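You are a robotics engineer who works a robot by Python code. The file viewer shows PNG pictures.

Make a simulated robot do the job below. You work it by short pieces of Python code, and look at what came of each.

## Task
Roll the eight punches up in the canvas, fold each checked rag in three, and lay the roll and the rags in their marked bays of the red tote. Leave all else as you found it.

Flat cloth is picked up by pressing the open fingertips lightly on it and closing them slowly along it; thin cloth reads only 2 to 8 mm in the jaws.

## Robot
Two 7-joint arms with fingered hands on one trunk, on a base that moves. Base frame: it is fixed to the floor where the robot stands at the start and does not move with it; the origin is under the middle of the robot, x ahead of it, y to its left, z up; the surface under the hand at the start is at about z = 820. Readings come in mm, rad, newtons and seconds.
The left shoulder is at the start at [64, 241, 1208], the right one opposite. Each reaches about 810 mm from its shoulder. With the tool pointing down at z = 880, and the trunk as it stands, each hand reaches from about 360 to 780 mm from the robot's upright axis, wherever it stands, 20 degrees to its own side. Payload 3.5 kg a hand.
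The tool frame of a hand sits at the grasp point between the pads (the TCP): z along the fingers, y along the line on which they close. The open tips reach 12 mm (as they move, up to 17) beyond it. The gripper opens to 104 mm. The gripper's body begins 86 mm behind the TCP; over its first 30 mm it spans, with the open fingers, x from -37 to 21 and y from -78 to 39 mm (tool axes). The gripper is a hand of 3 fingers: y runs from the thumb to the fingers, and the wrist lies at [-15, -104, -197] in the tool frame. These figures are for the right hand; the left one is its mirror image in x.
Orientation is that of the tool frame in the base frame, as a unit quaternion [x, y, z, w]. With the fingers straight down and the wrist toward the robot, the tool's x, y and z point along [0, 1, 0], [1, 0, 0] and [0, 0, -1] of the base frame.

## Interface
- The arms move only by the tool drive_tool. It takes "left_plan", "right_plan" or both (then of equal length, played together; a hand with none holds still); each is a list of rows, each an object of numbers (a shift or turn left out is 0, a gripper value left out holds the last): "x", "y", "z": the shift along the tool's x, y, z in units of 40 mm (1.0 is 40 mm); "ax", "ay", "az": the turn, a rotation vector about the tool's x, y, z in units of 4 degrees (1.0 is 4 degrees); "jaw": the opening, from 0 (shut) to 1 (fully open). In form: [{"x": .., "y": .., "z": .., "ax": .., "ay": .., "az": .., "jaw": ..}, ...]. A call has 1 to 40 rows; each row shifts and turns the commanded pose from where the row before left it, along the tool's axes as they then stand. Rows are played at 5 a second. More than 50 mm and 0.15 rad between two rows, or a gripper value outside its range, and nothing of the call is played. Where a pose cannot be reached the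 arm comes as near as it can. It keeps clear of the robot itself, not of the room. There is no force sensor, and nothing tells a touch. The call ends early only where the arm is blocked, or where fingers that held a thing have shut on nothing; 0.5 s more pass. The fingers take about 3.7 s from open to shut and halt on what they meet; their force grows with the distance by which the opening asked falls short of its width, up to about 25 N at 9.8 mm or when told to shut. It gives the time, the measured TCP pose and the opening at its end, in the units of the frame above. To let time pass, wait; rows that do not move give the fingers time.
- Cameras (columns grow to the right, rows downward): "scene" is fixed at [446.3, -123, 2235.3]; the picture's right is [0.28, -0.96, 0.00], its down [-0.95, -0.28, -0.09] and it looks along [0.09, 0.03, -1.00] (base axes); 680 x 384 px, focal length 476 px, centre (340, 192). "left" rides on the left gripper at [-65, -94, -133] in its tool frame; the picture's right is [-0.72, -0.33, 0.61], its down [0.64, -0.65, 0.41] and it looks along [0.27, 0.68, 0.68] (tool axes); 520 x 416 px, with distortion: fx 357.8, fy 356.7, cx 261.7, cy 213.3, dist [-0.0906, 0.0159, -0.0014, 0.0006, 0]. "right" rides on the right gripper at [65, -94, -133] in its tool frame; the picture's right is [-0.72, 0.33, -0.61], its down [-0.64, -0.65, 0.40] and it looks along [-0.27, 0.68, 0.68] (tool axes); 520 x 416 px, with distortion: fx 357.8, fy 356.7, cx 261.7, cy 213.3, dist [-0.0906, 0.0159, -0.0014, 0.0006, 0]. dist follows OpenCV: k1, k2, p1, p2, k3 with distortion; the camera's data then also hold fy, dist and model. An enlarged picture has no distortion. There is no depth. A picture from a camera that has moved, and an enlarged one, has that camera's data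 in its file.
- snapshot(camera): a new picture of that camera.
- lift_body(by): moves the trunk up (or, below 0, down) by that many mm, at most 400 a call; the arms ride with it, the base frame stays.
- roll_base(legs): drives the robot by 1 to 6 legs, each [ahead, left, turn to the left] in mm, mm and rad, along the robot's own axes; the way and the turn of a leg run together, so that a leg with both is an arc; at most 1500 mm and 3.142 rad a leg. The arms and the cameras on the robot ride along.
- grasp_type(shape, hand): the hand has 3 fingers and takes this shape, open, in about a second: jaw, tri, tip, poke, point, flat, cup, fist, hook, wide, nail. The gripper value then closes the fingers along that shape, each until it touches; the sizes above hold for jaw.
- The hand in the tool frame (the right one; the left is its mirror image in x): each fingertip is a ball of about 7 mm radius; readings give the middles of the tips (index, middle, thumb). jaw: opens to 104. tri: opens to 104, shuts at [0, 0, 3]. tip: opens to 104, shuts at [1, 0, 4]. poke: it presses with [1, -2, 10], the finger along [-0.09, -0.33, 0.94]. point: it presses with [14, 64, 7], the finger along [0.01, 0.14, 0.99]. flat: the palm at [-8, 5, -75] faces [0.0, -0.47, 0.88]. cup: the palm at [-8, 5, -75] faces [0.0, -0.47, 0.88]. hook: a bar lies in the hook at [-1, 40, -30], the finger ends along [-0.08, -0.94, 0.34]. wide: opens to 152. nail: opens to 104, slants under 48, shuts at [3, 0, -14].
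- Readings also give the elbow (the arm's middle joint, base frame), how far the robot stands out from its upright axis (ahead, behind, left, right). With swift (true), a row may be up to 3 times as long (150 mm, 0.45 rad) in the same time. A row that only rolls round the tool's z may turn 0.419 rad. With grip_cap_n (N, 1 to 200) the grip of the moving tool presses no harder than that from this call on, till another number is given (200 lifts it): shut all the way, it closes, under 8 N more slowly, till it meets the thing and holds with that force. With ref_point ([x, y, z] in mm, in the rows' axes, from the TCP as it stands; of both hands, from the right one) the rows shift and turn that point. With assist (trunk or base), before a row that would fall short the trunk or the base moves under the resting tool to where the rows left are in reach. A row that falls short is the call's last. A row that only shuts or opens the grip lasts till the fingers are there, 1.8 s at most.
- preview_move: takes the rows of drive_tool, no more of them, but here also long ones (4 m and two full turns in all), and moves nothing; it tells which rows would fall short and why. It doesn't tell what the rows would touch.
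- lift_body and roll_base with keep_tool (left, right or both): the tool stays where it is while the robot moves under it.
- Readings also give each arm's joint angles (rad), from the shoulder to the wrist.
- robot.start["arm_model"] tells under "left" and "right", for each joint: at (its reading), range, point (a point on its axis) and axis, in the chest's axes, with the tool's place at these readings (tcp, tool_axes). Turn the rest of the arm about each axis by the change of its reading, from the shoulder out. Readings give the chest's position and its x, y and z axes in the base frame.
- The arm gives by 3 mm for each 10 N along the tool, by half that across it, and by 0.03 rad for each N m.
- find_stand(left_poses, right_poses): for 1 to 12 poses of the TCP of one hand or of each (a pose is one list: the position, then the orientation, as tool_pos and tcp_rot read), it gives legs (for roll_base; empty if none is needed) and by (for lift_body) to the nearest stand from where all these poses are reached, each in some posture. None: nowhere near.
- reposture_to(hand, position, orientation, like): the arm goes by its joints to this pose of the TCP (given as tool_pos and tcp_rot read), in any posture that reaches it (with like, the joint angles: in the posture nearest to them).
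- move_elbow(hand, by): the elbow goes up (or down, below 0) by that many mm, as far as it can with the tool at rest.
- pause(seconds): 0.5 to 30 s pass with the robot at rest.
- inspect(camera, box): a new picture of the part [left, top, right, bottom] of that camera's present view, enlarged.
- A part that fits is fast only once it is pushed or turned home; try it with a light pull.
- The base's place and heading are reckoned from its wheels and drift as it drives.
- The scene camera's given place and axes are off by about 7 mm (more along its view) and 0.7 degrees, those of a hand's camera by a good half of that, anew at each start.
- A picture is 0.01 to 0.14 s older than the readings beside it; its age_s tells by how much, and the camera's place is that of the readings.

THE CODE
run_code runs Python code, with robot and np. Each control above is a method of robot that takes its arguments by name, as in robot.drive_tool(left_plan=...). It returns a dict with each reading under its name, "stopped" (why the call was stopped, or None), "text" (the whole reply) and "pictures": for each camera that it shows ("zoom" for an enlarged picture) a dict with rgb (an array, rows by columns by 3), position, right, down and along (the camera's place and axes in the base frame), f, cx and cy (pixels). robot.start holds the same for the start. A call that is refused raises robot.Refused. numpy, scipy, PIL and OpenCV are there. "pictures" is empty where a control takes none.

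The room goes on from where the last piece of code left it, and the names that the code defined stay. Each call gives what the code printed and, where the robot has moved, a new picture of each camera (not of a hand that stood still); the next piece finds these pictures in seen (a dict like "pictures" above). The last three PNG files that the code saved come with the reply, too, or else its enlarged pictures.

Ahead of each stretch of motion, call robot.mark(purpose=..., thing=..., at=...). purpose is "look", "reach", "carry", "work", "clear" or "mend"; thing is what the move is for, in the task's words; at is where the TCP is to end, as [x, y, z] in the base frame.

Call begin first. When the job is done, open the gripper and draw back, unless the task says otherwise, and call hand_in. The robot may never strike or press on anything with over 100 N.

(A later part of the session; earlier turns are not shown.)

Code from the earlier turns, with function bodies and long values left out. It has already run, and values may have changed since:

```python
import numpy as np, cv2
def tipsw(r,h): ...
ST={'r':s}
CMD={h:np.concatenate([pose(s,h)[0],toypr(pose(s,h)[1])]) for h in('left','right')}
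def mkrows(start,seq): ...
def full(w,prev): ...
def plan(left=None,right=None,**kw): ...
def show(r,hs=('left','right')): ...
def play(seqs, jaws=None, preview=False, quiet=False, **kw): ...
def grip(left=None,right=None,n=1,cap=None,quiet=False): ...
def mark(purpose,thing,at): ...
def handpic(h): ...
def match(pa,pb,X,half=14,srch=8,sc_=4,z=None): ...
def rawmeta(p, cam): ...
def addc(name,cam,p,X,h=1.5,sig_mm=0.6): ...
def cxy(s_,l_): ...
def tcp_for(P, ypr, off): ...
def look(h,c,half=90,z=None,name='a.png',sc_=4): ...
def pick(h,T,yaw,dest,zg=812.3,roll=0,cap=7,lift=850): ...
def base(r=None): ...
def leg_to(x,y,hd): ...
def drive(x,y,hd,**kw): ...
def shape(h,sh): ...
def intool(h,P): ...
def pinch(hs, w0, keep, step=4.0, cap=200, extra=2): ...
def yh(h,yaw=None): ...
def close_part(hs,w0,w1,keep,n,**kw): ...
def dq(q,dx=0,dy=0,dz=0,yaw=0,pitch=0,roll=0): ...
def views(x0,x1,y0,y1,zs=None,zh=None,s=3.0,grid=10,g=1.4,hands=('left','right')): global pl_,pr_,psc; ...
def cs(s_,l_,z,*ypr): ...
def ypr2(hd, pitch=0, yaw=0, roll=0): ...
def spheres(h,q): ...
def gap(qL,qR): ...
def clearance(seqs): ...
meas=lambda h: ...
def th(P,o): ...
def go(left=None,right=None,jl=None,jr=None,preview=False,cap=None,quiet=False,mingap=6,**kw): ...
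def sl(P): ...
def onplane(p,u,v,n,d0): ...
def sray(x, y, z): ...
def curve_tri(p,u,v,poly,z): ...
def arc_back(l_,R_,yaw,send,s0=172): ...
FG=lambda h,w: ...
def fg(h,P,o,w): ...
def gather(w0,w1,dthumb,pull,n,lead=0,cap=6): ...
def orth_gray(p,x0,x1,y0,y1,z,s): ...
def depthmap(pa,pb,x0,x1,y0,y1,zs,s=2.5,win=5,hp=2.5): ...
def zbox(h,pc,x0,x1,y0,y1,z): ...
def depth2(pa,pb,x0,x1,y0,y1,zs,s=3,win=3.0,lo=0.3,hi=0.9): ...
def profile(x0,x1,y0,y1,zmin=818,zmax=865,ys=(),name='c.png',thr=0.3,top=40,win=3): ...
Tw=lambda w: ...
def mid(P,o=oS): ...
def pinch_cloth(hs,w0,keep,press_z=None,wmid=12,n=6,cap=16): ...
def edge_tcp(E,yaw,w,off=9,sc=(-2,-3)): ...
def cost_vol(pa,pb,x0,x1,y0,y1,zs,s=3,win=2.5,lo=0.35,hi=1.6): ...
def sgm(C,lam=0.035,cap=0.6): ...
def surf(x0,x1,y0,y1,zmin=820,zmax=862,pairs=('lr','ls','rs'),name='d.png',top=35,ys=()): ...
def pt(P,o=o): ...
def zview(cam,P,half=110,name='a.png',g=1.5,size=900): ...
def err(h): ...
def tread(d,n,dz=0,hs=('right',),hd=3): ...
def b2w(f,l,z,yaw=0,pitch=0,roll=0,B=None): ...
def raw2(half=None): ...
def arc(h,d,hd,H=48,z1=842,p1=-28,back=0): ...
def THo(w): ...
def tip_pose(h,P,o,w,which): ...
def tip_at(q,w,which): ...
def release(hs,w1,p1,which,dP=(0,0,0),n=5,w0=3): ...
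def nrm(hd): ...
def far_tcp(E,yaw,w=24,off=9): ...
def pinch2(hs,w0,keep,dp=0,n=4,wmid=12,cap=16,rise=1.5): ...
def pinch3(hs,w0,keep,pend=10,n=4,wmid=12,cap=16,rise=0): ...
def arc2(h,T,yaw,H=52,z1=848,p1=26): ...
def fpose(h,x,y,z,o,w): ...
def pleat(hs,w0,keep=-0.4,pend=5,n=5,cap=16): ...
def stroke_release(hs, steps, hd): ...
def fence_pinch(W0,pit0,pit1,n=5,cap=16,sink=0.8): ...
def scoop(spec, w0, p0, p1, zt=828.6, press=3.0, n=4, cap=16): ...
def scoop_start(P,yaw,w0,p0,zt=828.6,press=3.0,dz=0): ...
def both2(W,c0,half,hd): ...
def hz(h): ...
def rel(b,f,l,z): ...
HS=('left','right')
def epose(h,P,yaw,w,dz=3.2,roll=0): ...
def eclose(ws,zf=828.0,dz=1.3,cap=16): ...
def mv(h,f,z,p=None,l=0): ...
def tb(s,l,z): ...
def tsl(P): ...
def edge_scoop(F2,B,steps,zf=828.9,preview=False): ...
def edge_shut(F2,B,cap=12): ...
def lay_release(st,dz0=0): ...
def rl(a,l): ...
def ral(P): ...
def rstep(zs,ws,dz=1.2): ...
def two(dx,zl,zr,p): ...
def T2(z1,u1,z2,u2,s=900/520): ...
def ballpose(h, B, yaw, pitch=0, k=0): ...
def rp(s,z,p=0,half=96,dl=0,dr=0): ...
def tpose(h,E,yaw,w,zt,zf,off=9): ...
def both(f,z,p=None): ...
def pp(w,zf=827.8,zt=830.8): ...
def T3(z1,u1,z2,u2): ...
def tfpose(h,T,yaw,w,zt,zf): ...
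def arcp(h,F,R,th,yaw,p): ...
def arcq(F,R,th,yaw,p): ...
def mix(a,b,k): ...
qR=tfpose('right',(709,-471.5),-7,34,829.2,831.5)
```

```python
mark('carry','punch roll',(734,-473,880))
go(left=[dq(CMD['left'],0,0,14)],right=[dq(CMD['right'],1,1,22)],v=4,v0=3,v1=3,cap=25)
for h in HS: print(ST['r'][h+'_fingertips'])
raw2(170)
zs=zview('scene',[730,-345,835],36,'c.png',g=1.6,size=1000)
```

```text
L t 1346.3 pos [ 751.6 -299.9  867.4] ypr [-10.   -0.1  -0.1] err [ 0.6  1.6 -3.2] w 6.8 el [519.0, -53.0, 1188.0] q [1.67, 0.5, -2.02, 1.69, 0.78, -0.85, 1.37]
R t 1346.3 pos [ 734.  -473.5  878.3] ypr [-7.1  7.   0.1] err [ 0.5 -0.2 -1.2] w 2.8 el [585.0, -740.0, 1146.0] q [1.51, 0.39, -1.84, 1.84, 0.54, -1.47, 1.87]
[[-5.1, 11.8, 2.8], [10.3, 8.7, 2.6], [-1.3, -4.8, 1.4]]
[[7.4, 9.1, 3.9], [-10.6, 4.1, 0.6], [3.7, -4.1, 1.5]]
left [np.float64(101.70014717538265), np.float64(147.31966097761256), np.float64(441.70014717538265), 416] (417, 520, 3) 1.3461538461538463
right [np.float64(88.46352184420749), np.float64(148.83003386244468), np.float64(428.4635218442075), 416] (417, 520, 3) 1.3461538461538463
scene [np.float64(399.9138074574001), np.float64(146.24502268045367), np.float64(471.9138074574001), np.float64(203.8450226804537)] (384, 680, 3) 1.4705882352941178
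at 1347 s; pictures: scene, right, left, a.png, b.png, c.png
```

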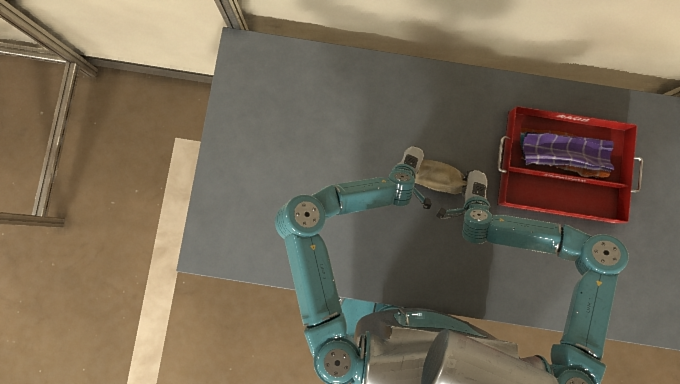

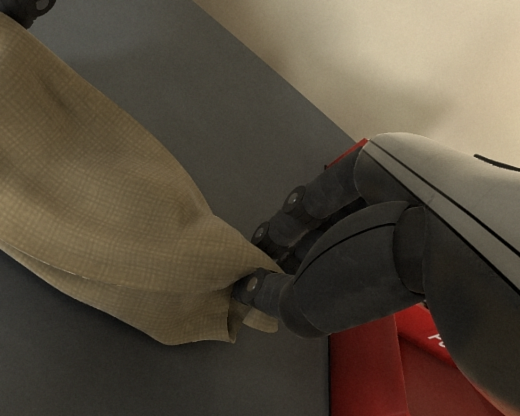

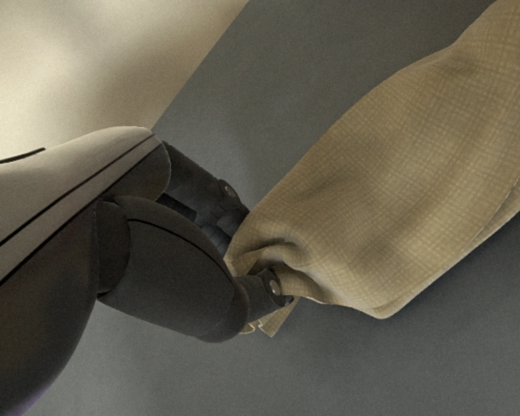

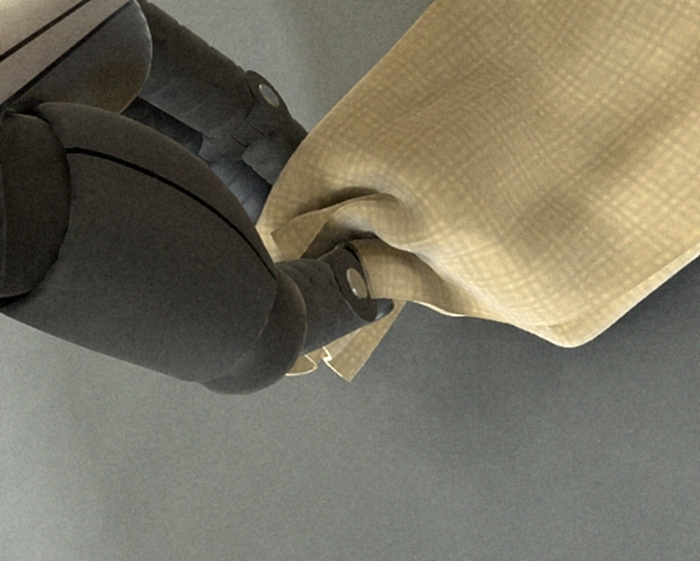

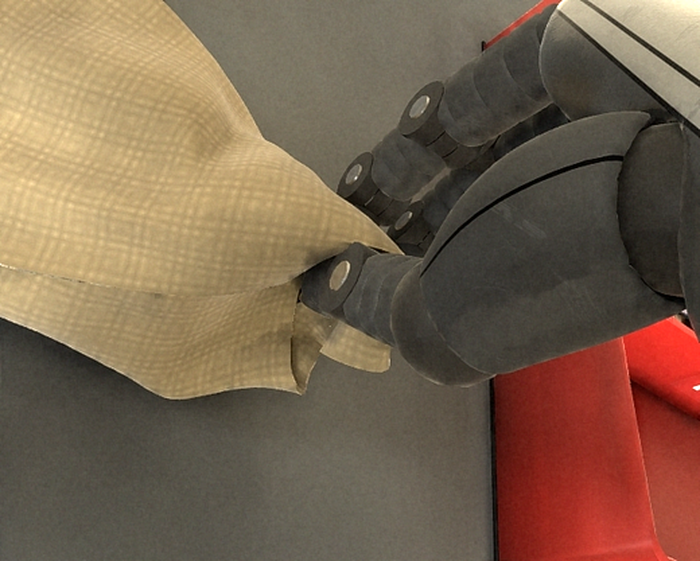

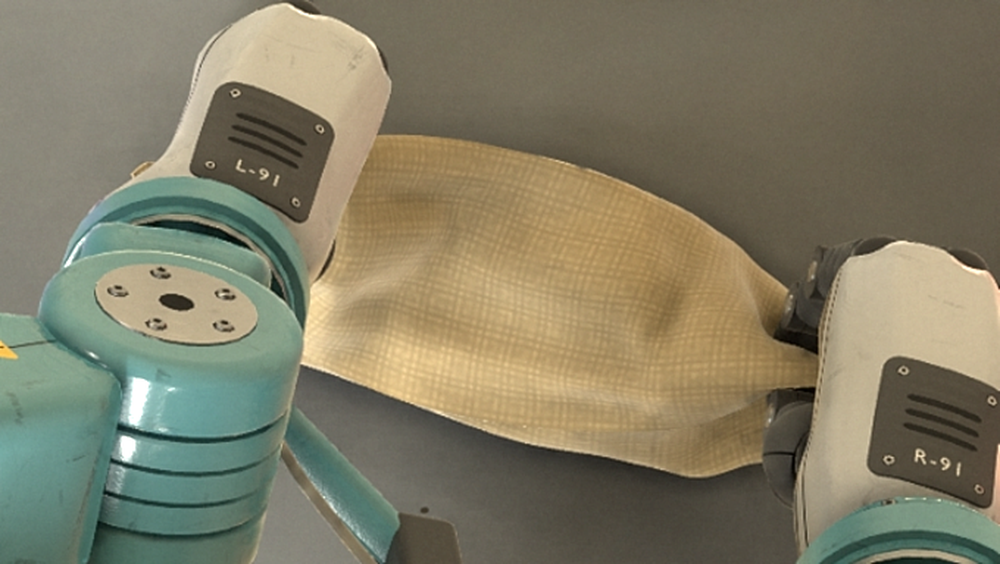

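```python
def rot2(qs,C,a,d):
    out=[]
    c,s_=np.cos(np.radians(a)),np.sin(np.radians(a)); R_=np.array([[c,-s_],[s_,c]])
    for q in qs:
        q=np.array(q,float).copy(); q[:2]=C+R_@(q[:2]-C)+d[:2]; q[2]+=d[2]; q[3]+=a; out.append(q)
    return out
A=[CMD['left'].copy(),CMD['right'].copy()]; Cc=(A[0][:2]+A[1][:2])/2
v_=A[0][:2]-A[1][:2]; h0=np.degrees(np.arctan2(v_[1],v_[0]))-90; print(Cc,h0,np.linalg.norm(v_))
W1=rot2(A,Cc,1.5,np.array([0,0,22.])); 
mark('carry','punch roll',(767,-763,965))
go(left=[W1[0]],right=[W1[1]],v=5,v0=3,v1=3,cap=25)
for h in HS: print(ST['r'][h+'_fingertips'])
raw2(200)
```

```text
[ 742.2 -387.4] -5.823301774893679 172.65148246690822
L t 1348.1 pos [ 749.2 -299.5  889.5] ypr [-8.6 -0.2 -0. ] err [ 0.5  1.8 -3.1] w 6.8 el [517.0, -49.0, 1200.0] q [1.71, 0.51, -1.99, 1.74, 0.82, -0.9, 1.37]
R t 1348.1 pos [ 736.5 -473.4  900.2] ypr [-5.6  7.1  0.2] err [ 0.8  0.1 -1.3] w 2.8 el [586.0, -746.0, 1157.0] q [1.54, 0.41, -1.82, 1.87, 0.57, -1.48, 1.83]
[[-5.1, 11.8, 2.8], [10.3, 8.7, 2.6], [-1.3, -4.8, 1.4]]
[[7.4, 9.1, 3.9], [-10.6, 4.1, 0.6], [3.7, -4.1, 1.5]]
left [np.float64(71.9327013224717), np.float64(123.68537161021197), np.float64(471.9327013224717), 416] (417, 520, 3) 1.3461538461538463
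right [np.float64(57.713102379280485), np.float64(124.27845187797328), np.float64(457.7131023792805), 416] (417, 520, 3) 1.3461538461538463
at 1348 s; pictures: scene, right, left, a.png, b.png
```

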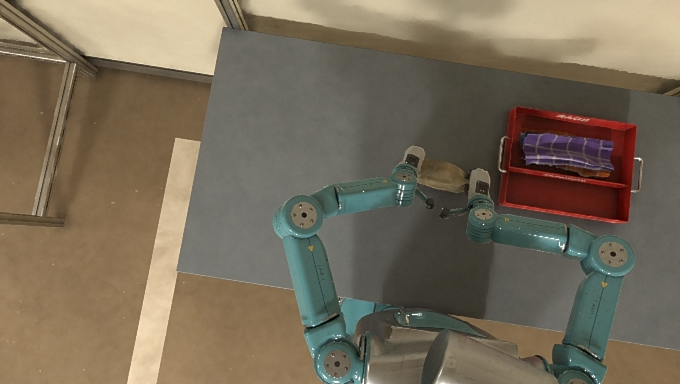

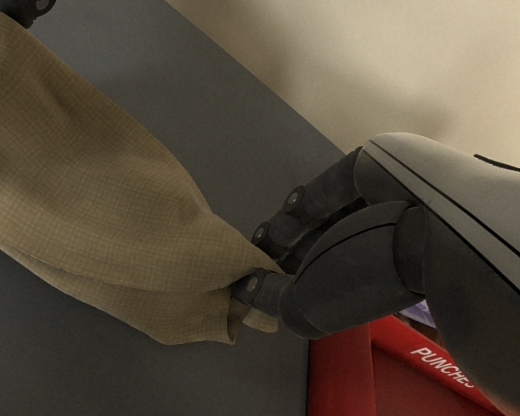

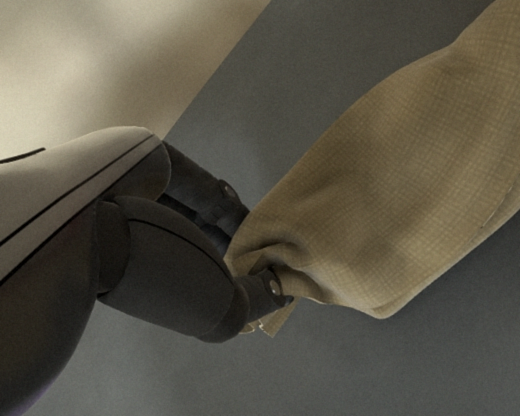

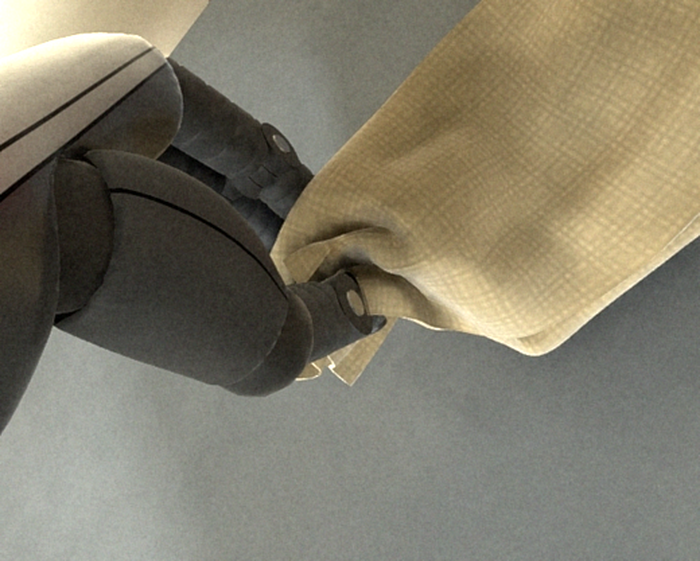

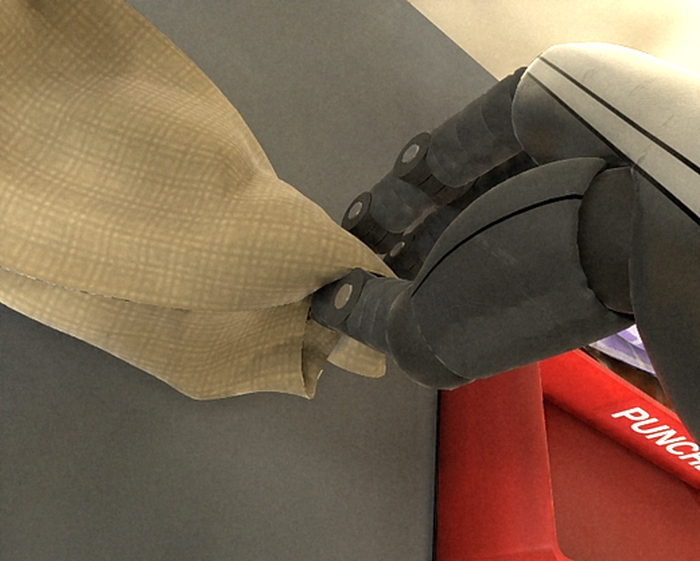

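```python
W2=rot2(A,Cc,10.6,np.array([0,0,84.]))
print(np.round(W2,1),gap(*W2))
mark('carry','punch roll',(767,-763,960))
go(left=[W2[0]],right=[W2[1]],v=9,v0=3,v1=3,cap=25)
for h in HS: print(ST['r'][h+'_fingertips'])
views(640,900,-700,-240,zs=890,zh=890,s=2.0,grid=20,hands=('right',))
```

```text
[[ 735.1 -301.4  954.6    0.6    0.     0. ]
 [ 749.4 -473.4  963.5    3.6    7.2    0. ]] (np.float64(6.7), (np.int64(0), np.int64(0)))
L t 1350.3 pos [ 735.9 -299.3  951.8] ypr [0.5 0.  0.2] err [ 0.8  2.1 -2.9] w 6.8 el [514.0, -46.0, 1234.0] q [1.83, 0.53, -1.93, 1.87, 0.92, -1.12, 1.5]
R t 1350.3 pos [ 750.4 -473.5  961.9] ypr [ 3.7  7.2 -0.1] err [ 1.  -0.1 -1.6] w 0.8 el [584.0, -769.0, 1196.0] q [1.67, 0.49, -1.76, 1.93, 0.7, -1.37, 1.62]
[[-5.1, 11.8, 2.8], [10.3, 8.7, 2.6], [-1.3, -4.8, 1.4]]
[[10.3, 9.1, 4.2], [-10.7, 1.8, 1.5], [5.6, -4.1, 1.5]]
[ 643.3 -364.3 1084.2] [ 632.1 -413.5 1085.5]
at 1350 s; pictures: scene, right, left, c.png, b.png
```

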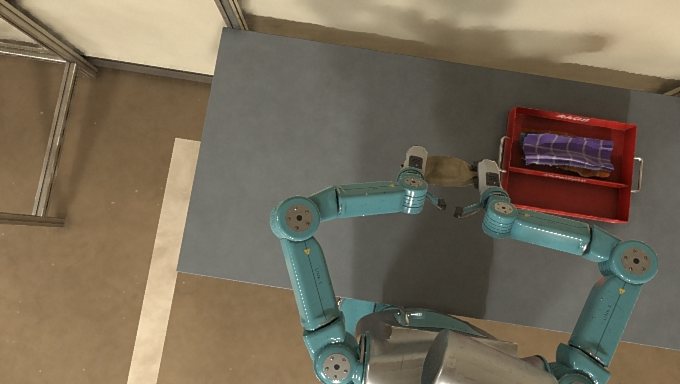

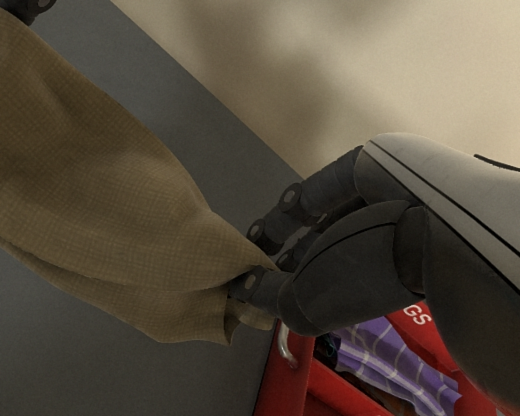

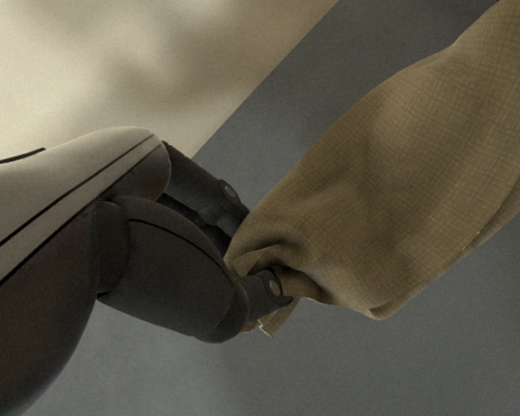

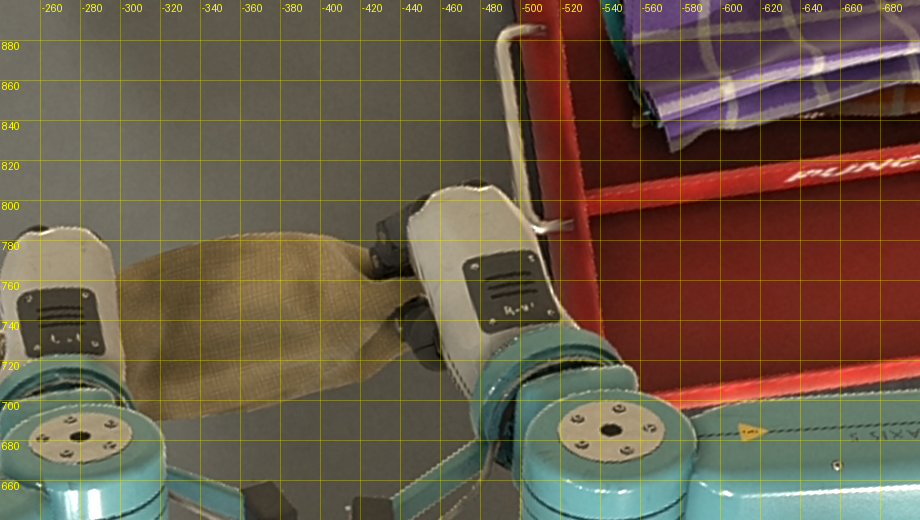

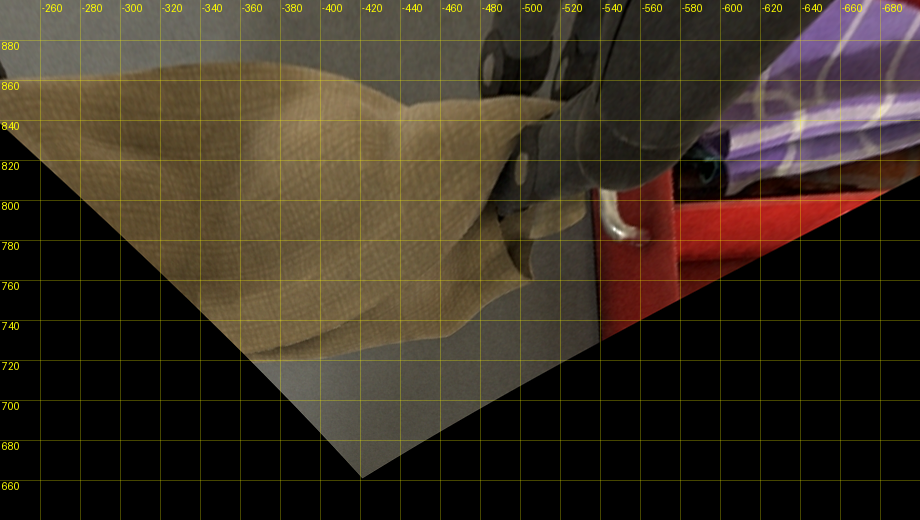

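```python
b=base(); print(b)
drive(b[0]+24,b[1]-374,b[2])
for h in HS: print(ST['r'][h+'_fingertips'])
print(CMD)
views(640,900,-960,-560,zs=890,zh=890,s=2.3,grid=20)
```

```text
[ 212.8 -442.2    5.2]
base [ 226.9 -819.6    4.8] uv [-168.6 -601.7] chest [276.4, -810.0, 1209.6]
L t 1367.9 pos [ 757.4 -671.9  951.2] ypr [0.4 0.  0.2] err [0. 0. 0.] w 6.6 el [537.0, -418.0, 1234.0] q [1.83, 0.53, -1.93, 1.87, 0.92, -1.12, 1.5]
R t 1367.9 pos [ 771.2 -846.1  961.6] ypr [ 3.5  7.2 -0.1] err [0. 0. 0.] w 0.8 el [604.0, -1142.0, 1196.0] q [1.67, 0.49, -1.76, 1.93, 0.7, -1.38, 1.62]
[[-5.1, 11.8, 2.8], [10.3, 8.7, 2.6], [-1.3, -4.8, 1.4]]
[[10.3, 9.1, 4.2], [-10.8, 0.5, 1.3], [5.6, -4.1, 1.5]]
{'left': array([ 757.4, -671.9,  951.2,    0.4,    0. ,    0.2]), 'right': array([ 771.2, -846.1,  961.6,    3.5,    7.2,   -0.1])}
[ 664.6 -737.8 1083.8] [ 653.1 -786.8 1085.2]
at 1368 s; pictures: scene, right, left, c.png, a.png, b.png
```

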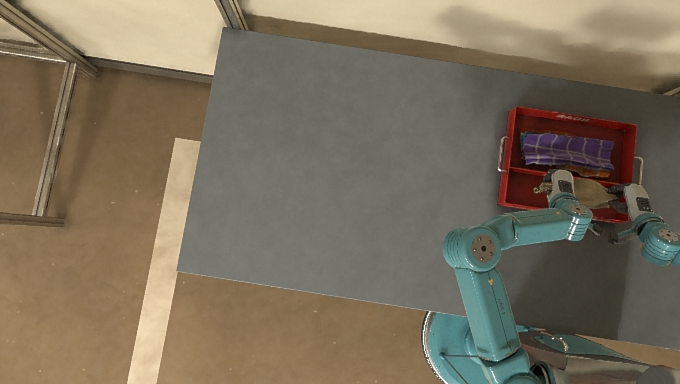

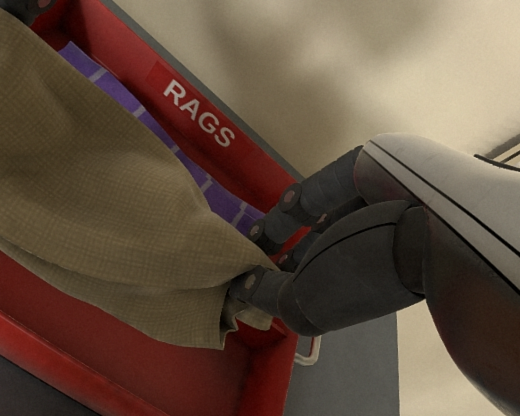

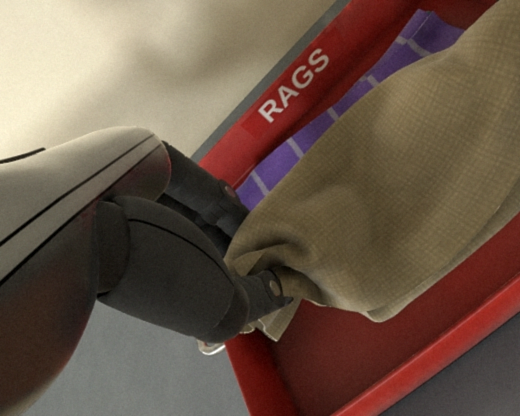

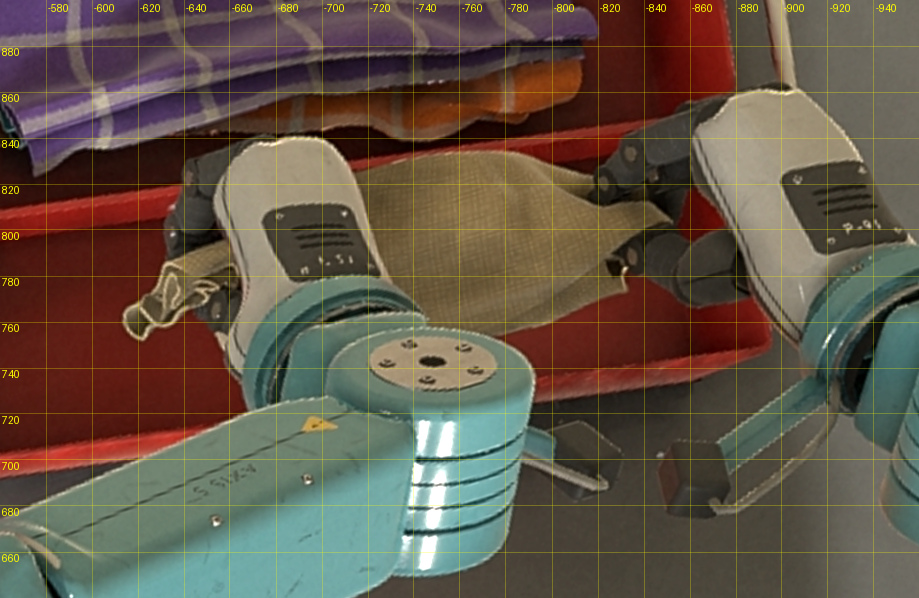

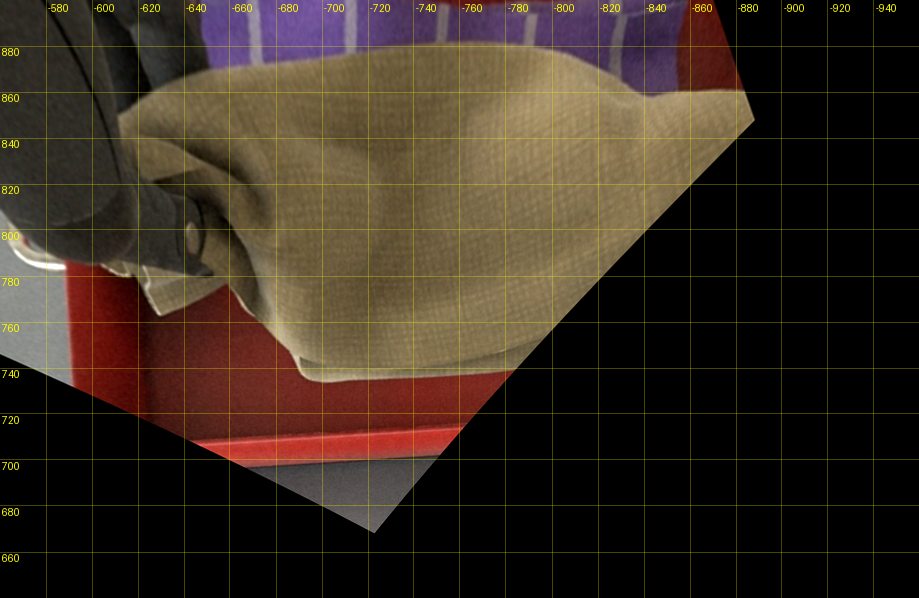

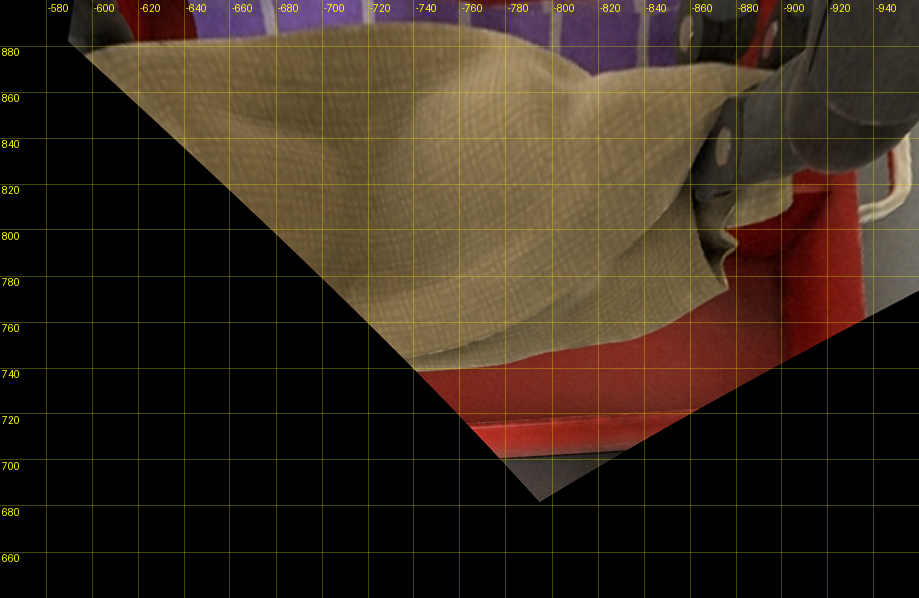

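```python
mark('carry','punch roll',(766,-848,872))
A=[CMD['left'].copy(),CMD['right'].copy()]
A[0][1]-=2; A[0][2]+=2.8; A[1][2]+=1.5; A[0][0]-=0.8; A[1][0]-=1   # keep the former commanded offsets
Cc=(A[0][:2]+A[1][:2])/2
W1=rot2(A,Cc,-0.5,np.array([-4.5,-1,-22.])); W2=rot2(A,Cc,-0.5,np.array([-4.5,-1,-68.]))
print(np.round(W2,1),gap(*W2))
go(left=[W1[0],W2[0]],right=[W1[1],W2[1]],v=8,v0=3,v1=3,cap=25,blend=10,mingap=4)
for h in HS: print(ST['r'][h+'_fingertips'])
zs=zview('scene',[781,-714,860],48,'c.png',g=1.7,size=1000)
raw2(200)
```

```text
[[ 752.9 -674.8  886.    -0.1    0.     0.2]
 [ 764.9 -847.2  895.1    3.     7.2   -0.1]] (np.float64(6.3), (np.int64(0), np.int64(0)))
L t 1370.4 pos [ 752.1 -675.7  885.2] ypr [-0.2 -0.1  0.1] err [-0.8 -0.9 -0.8] w 6.6 el [542.0, -427.0, 1195.0] q [1.69, 0.49, -1.98, 1.81, 0.75, -1.07, 1.58]
R t 1370.4 pos [ 764.3 -847.3  894.5] ypr [ 3.   7.2 -0.1] err [-0.6 -0.1 -0.6] w 0.8 el [602.0, -1134.0, 1159.0] q [1.55, 0.46, -1.84, 1.87, 0.54, -1.32, 1.71]
[[-5.1, 11.8, 2.8], [10.3, 8.7, 2.6], [-1.3, -4.8, 1.4]]
[[10.3, 9.1, 4.2], [-10.8, 0.5, 1.3], [5.6, -4.1, 1.5]]
scene [np.float64(515.9892456148023), np.float64(155.24496808763368), np.float64(611.9892456148023), np.float64(232.0449680876337)] (384, 680, 3) 1.4705882352941178
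left [np.float64(71.55654886532449), np.float64(123.35429588351496), np.float64(471.5565488653245), 416] (417, 520, 3) 1.3461538461538463
right [np.float64(57.967695271395996), np.float64(124.83583604469771), np.float64(457.967695271396), 416] (417, 520, 3) 1.3461538461538463
at 1371 s; pictures: scene, right, left, c.png, a.png, b.png
```

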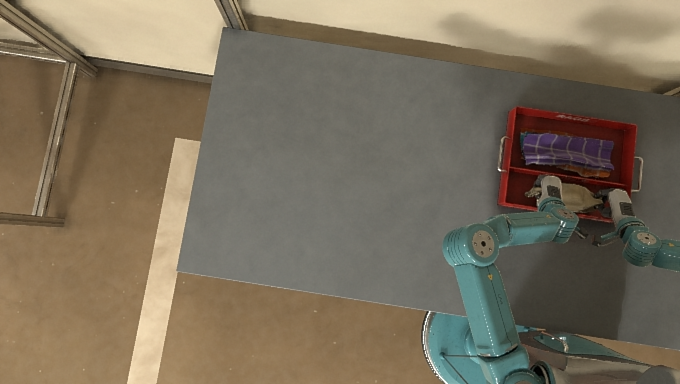

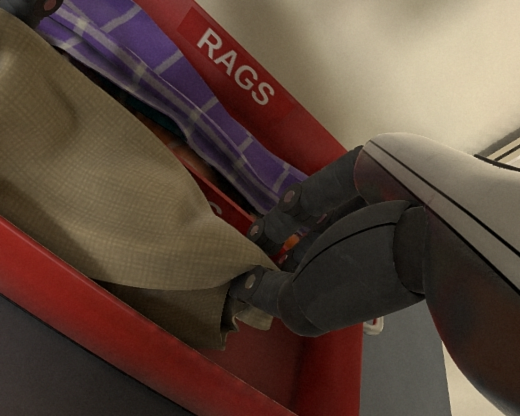

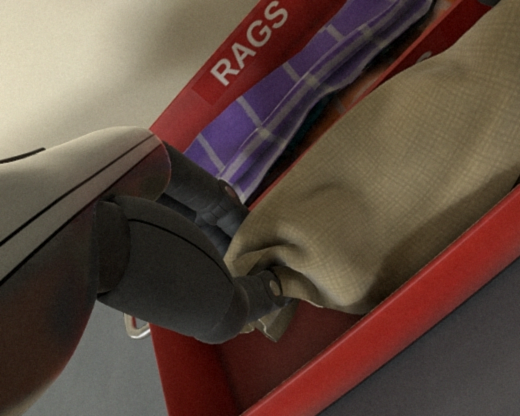

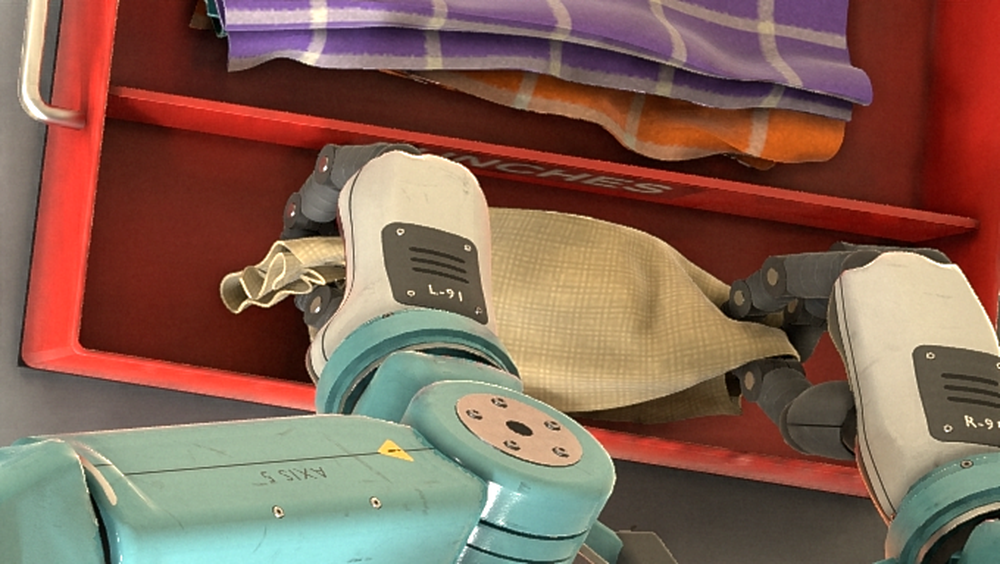

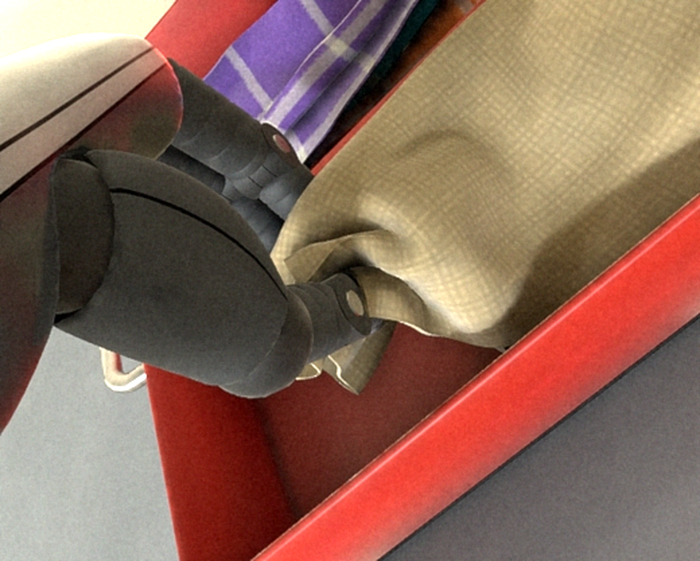

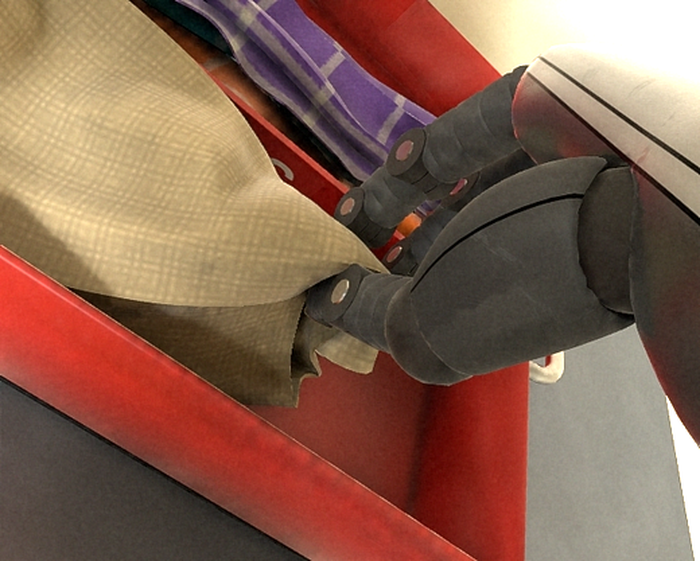

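```python
mark('carry','punch roll',(767,-847,853))
qL=CMD['left'].copy(); qR=CMD['right'].copy()
go(left=[dq(qL,1,0,-22),dq(qL,3,0.5,-36)],right=[dq(qR,1,0,-24,0,-2),dq(qR,2,-0.5,-42,0,-6)],v=6,v0=3,v1=2,cap=25,blend=6,mingap=3)
for h in HS: print(ST['r'][h+'_fingertips'])
zs=zview('scene',[781,-714,860],48,'c.png',g=1.7,size=1000)
raw2(200)
```

```text
L t 1372.8 pos [ 756.3 -675.   850.5] ypr [-0.2 -0.   0.2] err [ 0.4 -0.7  0.5] w 6.8 el [543.0, -434.0, 1171.0] q [1.61, 0.47, -2.0, 1.74, 0.68, -1.02, 1.59]
R t 1372.8 pos [ 766.4 -848.5  853.9] ypr [ 2.8  1.5 -0.2] err [-0.5 -0.8  0.8] w 0.8 el [601.0, -1127.0, 1140.0] q [1.48, 0.44, -1.83, 1.74, 0.6, -1.23, 1.64]
[[-5.1, 11.8, 2.8], [10.3, 8.7, 2.6], [-1.3, -4.8, 1.4]]
[[10.3, 9.1, 4.2], [-10.8, 0.5, 1.3], [5.6, -4.1, 1.5]]
scene [np.float64(515.9892456148023), np.float64(155.24496808763368), np.float64(611.9892456148023), np.float64(232.0449680876337)] (384, 680, 3) 1.4705882352941178
left [np.float64(71.51931423691752), np.float64(123.79072674209658), np.float64(471.5193142369175), 416] (417, 520, 3) 1.3461538461538463
right [np.float64(57.76340490280353), np.float64(124.52610314210494), np.float64(457.76340490280353), 416] (417, 520, 3) 1.3461538461538463
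at 1373 s; pictures: scene, right, left, c.png, a.png, b.png
```

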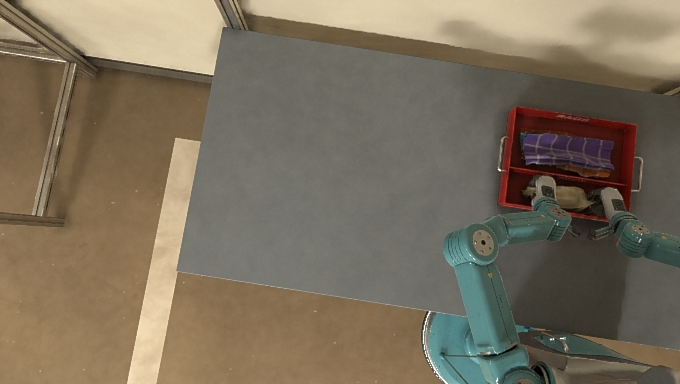

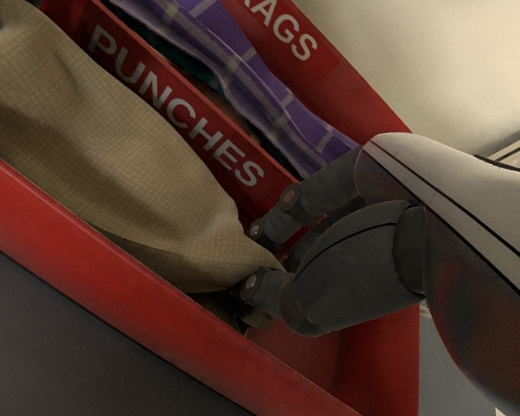

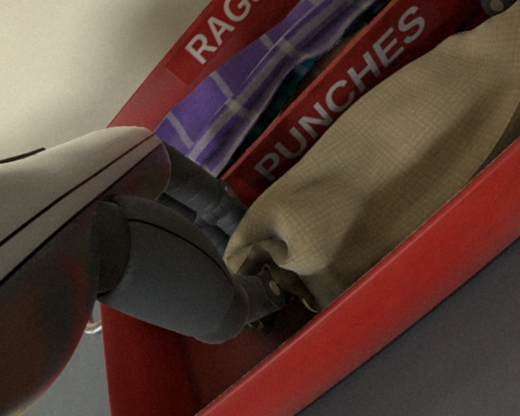

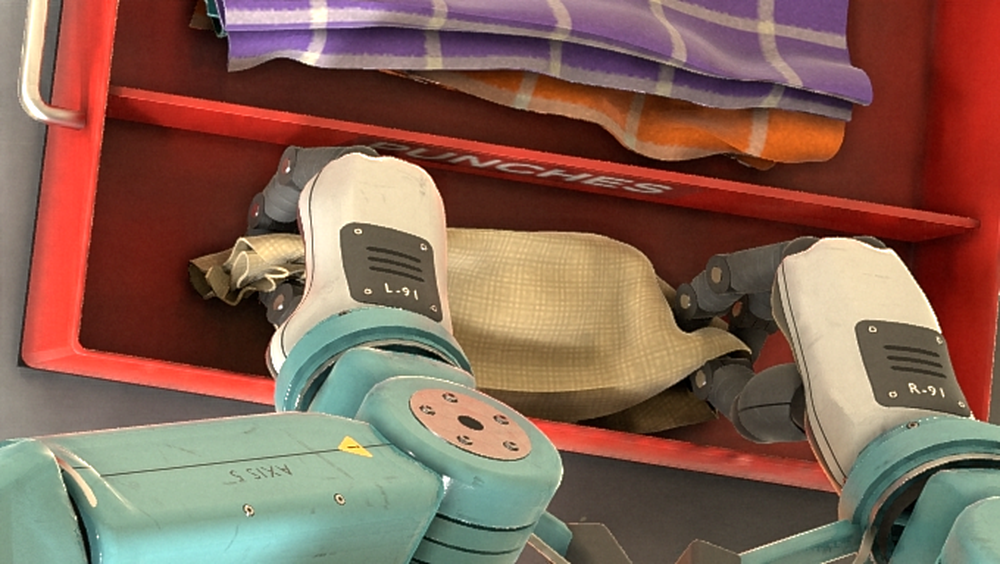

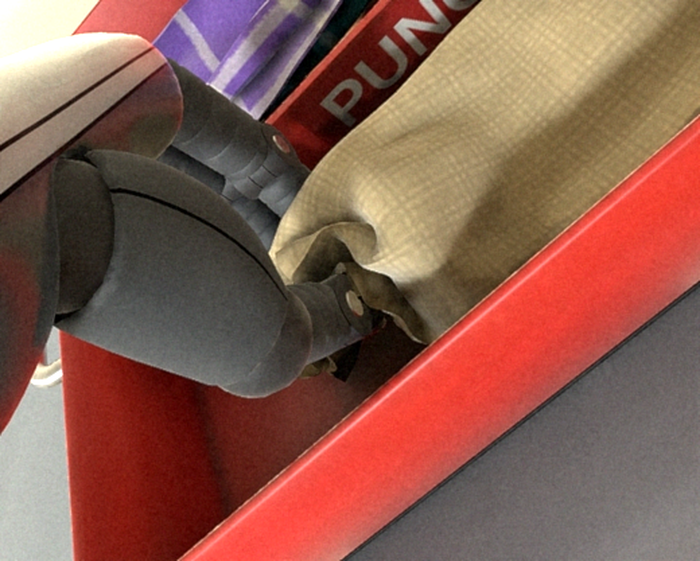

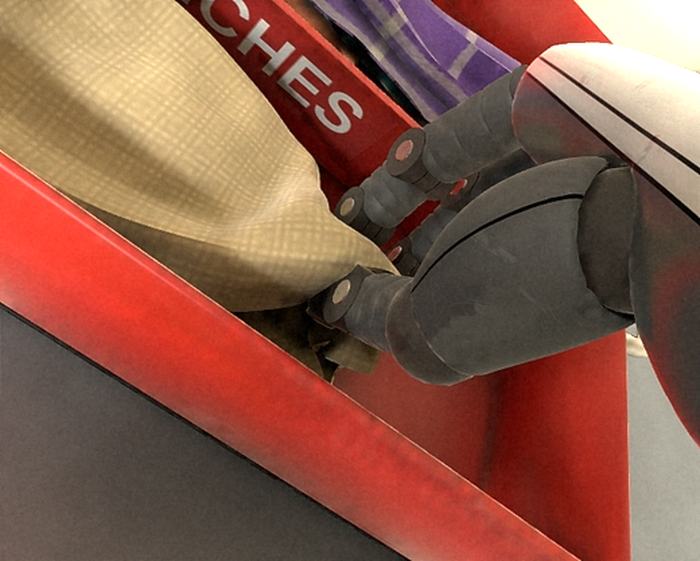

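```python
mark('clear','punch roll',(768,-866,930))
t_=nrm(4+90)
def off(q,f,l,z): 
    q=q.copy(); q[:2]+=nrm(4)*f+t_*l; q[2]+=z; return q
qL=CMD['left'].copy(); qR=CMD['right'].copy()
play({'left':np.array([off(qL,0.7*k,0.7*k,0) for k in(1,2,3,4)]),'right':np.array([off(qR,0.7*k,-0.7*k,0) for k in(1,2,3,4)])},{h:{0:13,1:19,2:25,3:28} for h in HS})
for h in HS: print(ST['r'][h+'_fingertips'])
go(left=[off(qL,3,14,12),off(qL,3,24,36)],right=[off(qR,3,-16,10),off(qR,3,-24,34)],v=7,v0=3,v1=4,blend=8)
zs=zview('scene',[781,-714,860],48,'c.png',g=1.7,size=1000)
raw2(200)
```

```text
L t 1375.0 pos [ 757.7 -672.6  850.4] ypr [ 0.  -0.1  0.1] err [-0.7 -1.2  0.4] w 27.2 el [543.0, -432.0, 1171.0] q [1.61, 0.47, -2.0, 1.73, 0.68, -1.02, 1.59]
R t 1375.0 pos [ 769.1 -851.   853.8] ypr [ 2.8  1.6 -0. ] err [-0.8 -0.7  0.7] w 28.0 el [600.0, -1128.0, 1140.0] q [1.48, 0.44, -1.83, 1.74, 0.6, -1.23, 1.64]
[[-6.2, 20.9, 4.1], [10.5, 21.1, 3.6], [1.2, -22.3, 2.9]]
[[5.5, 20.7, 3.6], [-10.6, 21.4, 3.5], [-1.0, -22.5, 2.0]]
L t 1377.0 pos [ 757.1 -651.3  886.3] ypr [-0.2 -0.   0.2] err [-0.1 -1.1  0.3] w 27.2 el [533.0, -410.0, 1197.0] q [1.7, 0.56, -2.0, 1.81, 0.75, -1.02, 1.53]
R t 1377.0 pos [ 771.7 -871.6  887.2] ypr [ 2.8  1.5 -0.1] err [ 0.1 -0.2  0.1] w 28.0 el [597.0, -1151.0, 1163.0] q [1.56, 0.52, -1.82, 1.82, 0.66, -1.24, 1.6]
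scene [np.float64(515.9892456148023), np.float64(155.24496808763368), np.float64(611.9892456148023), np.float64(232.0449680876337)] (384, 680, 3) 1.4705882352941178
left [np.float64(71.68529287037819), np.float64(123.60975062129774), np.float64(471.6852928703782), 416] (417, 520, 3) 1.3461538461538463
right [np.float64(58.03827690139428), np.float64(124.14029421730692), np.float64(458.0382769013943), 416] (417, 520, 3) 1.3461538461538463
at 1377 s; pictures: scene, right, left, c.png, a.png, b.png
```

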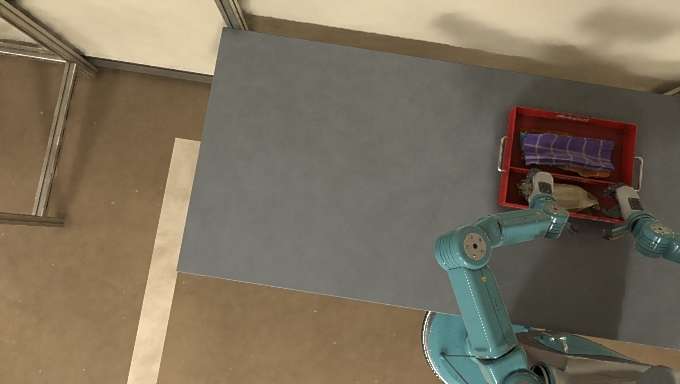

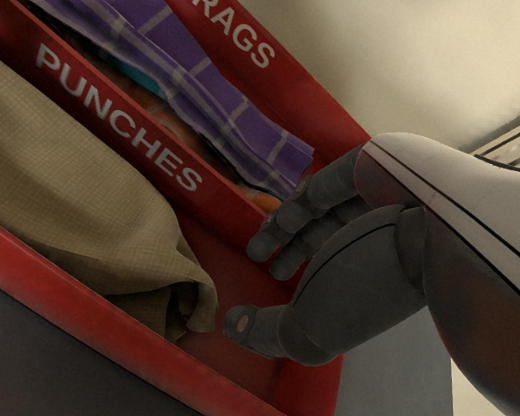

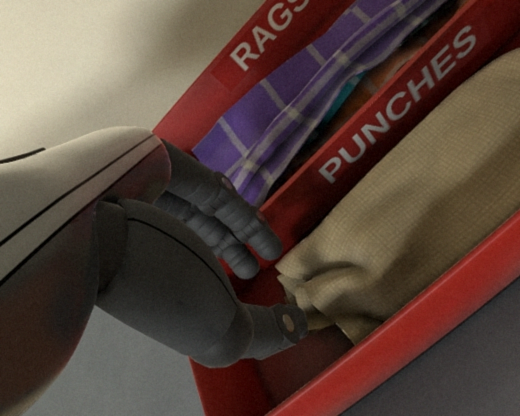

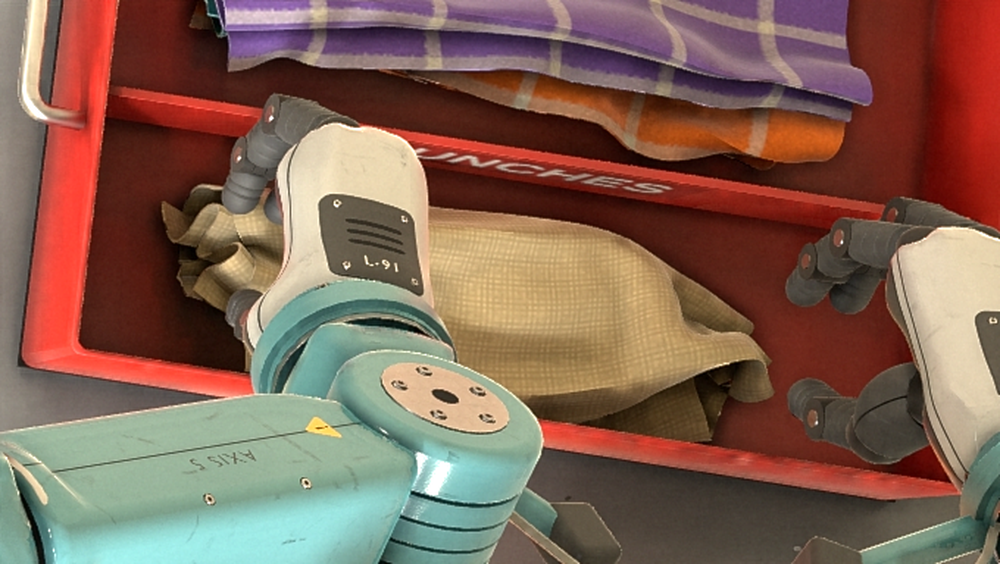

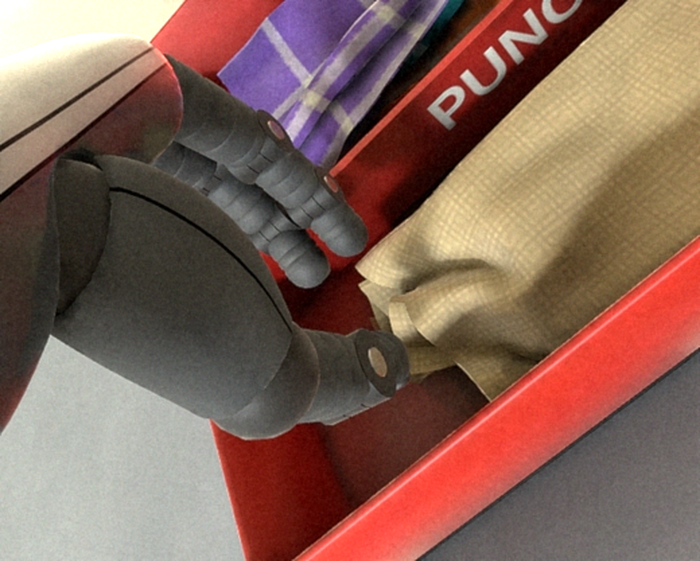

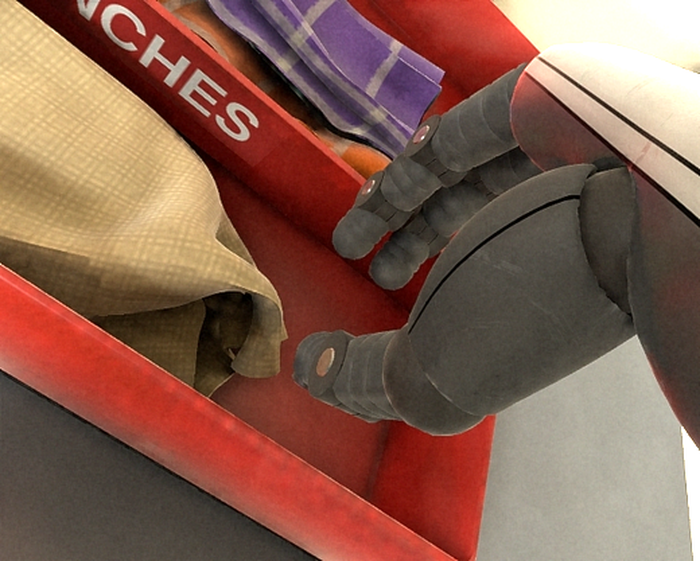

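```python
mark('clear','red tote',(720,-930,1000))
qL=CMD['left'].copy(); qR=CMD['right'].copy()
go(left=[off(qL,0,6,45),off(qL,-40,90,110)],right=[off(qR,0,-6,45),off(qR,-40,-60,110)],jl={3:60},jr={3:60},v=16,v0=5,v1=4,blend=25)
zs=zview('scene',[830,-714,860],80,'c.png',g=1.7,size=1100)
zl=zview('left',[765,-740,840],130,'a.png',g=1.8,size=1000)
zr=zview('right',[770,-800,840],130,'b.png',g=2.2,size=1000)
```

```text
L t 1379.9 pos [ 710.1 -564.3  996.1] ypr [ 0.  -0.   0.2] err [-0.9 -1.1  0.1] w 58.8 el [449.0, -326.0, 1256.0] q [2.0, 0.94, -1.98, 2.13, 1.0, -1.08, 1.3]
R t 1379.9 pos [ 735.5 -934.5  997. ] ypr [ 2.9  1.2 -0.1] err [-0.4 -0.5 -0.1] w 58.6 el [561.9, -1225.0, 1221.0] q [1.77, 0.8, -1.71, 2.15, 0.9, -1.38, 1.49]
scene [np.float64(488.01103893740503), np.float64(113.73578719112521), np.float64(648.011038937405), np.float64(241.7357871911252)] (384, 680, 3) 1.6176470588235294
left [np.float64(396.118675437654), np.float64(42.01296122852912), 520, np.float64(250.01296122852912)] (417, 520, 3) 1.9230769230769231
right [0, np.float64(99.70732235553291), np.float64(165.5274353536275), np.float64(307.70732235553294)] (417, 520, 3) 1.9230769230769231
at 1380 s; pictures: scene, right, left, c.png, a.png, b.png
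```

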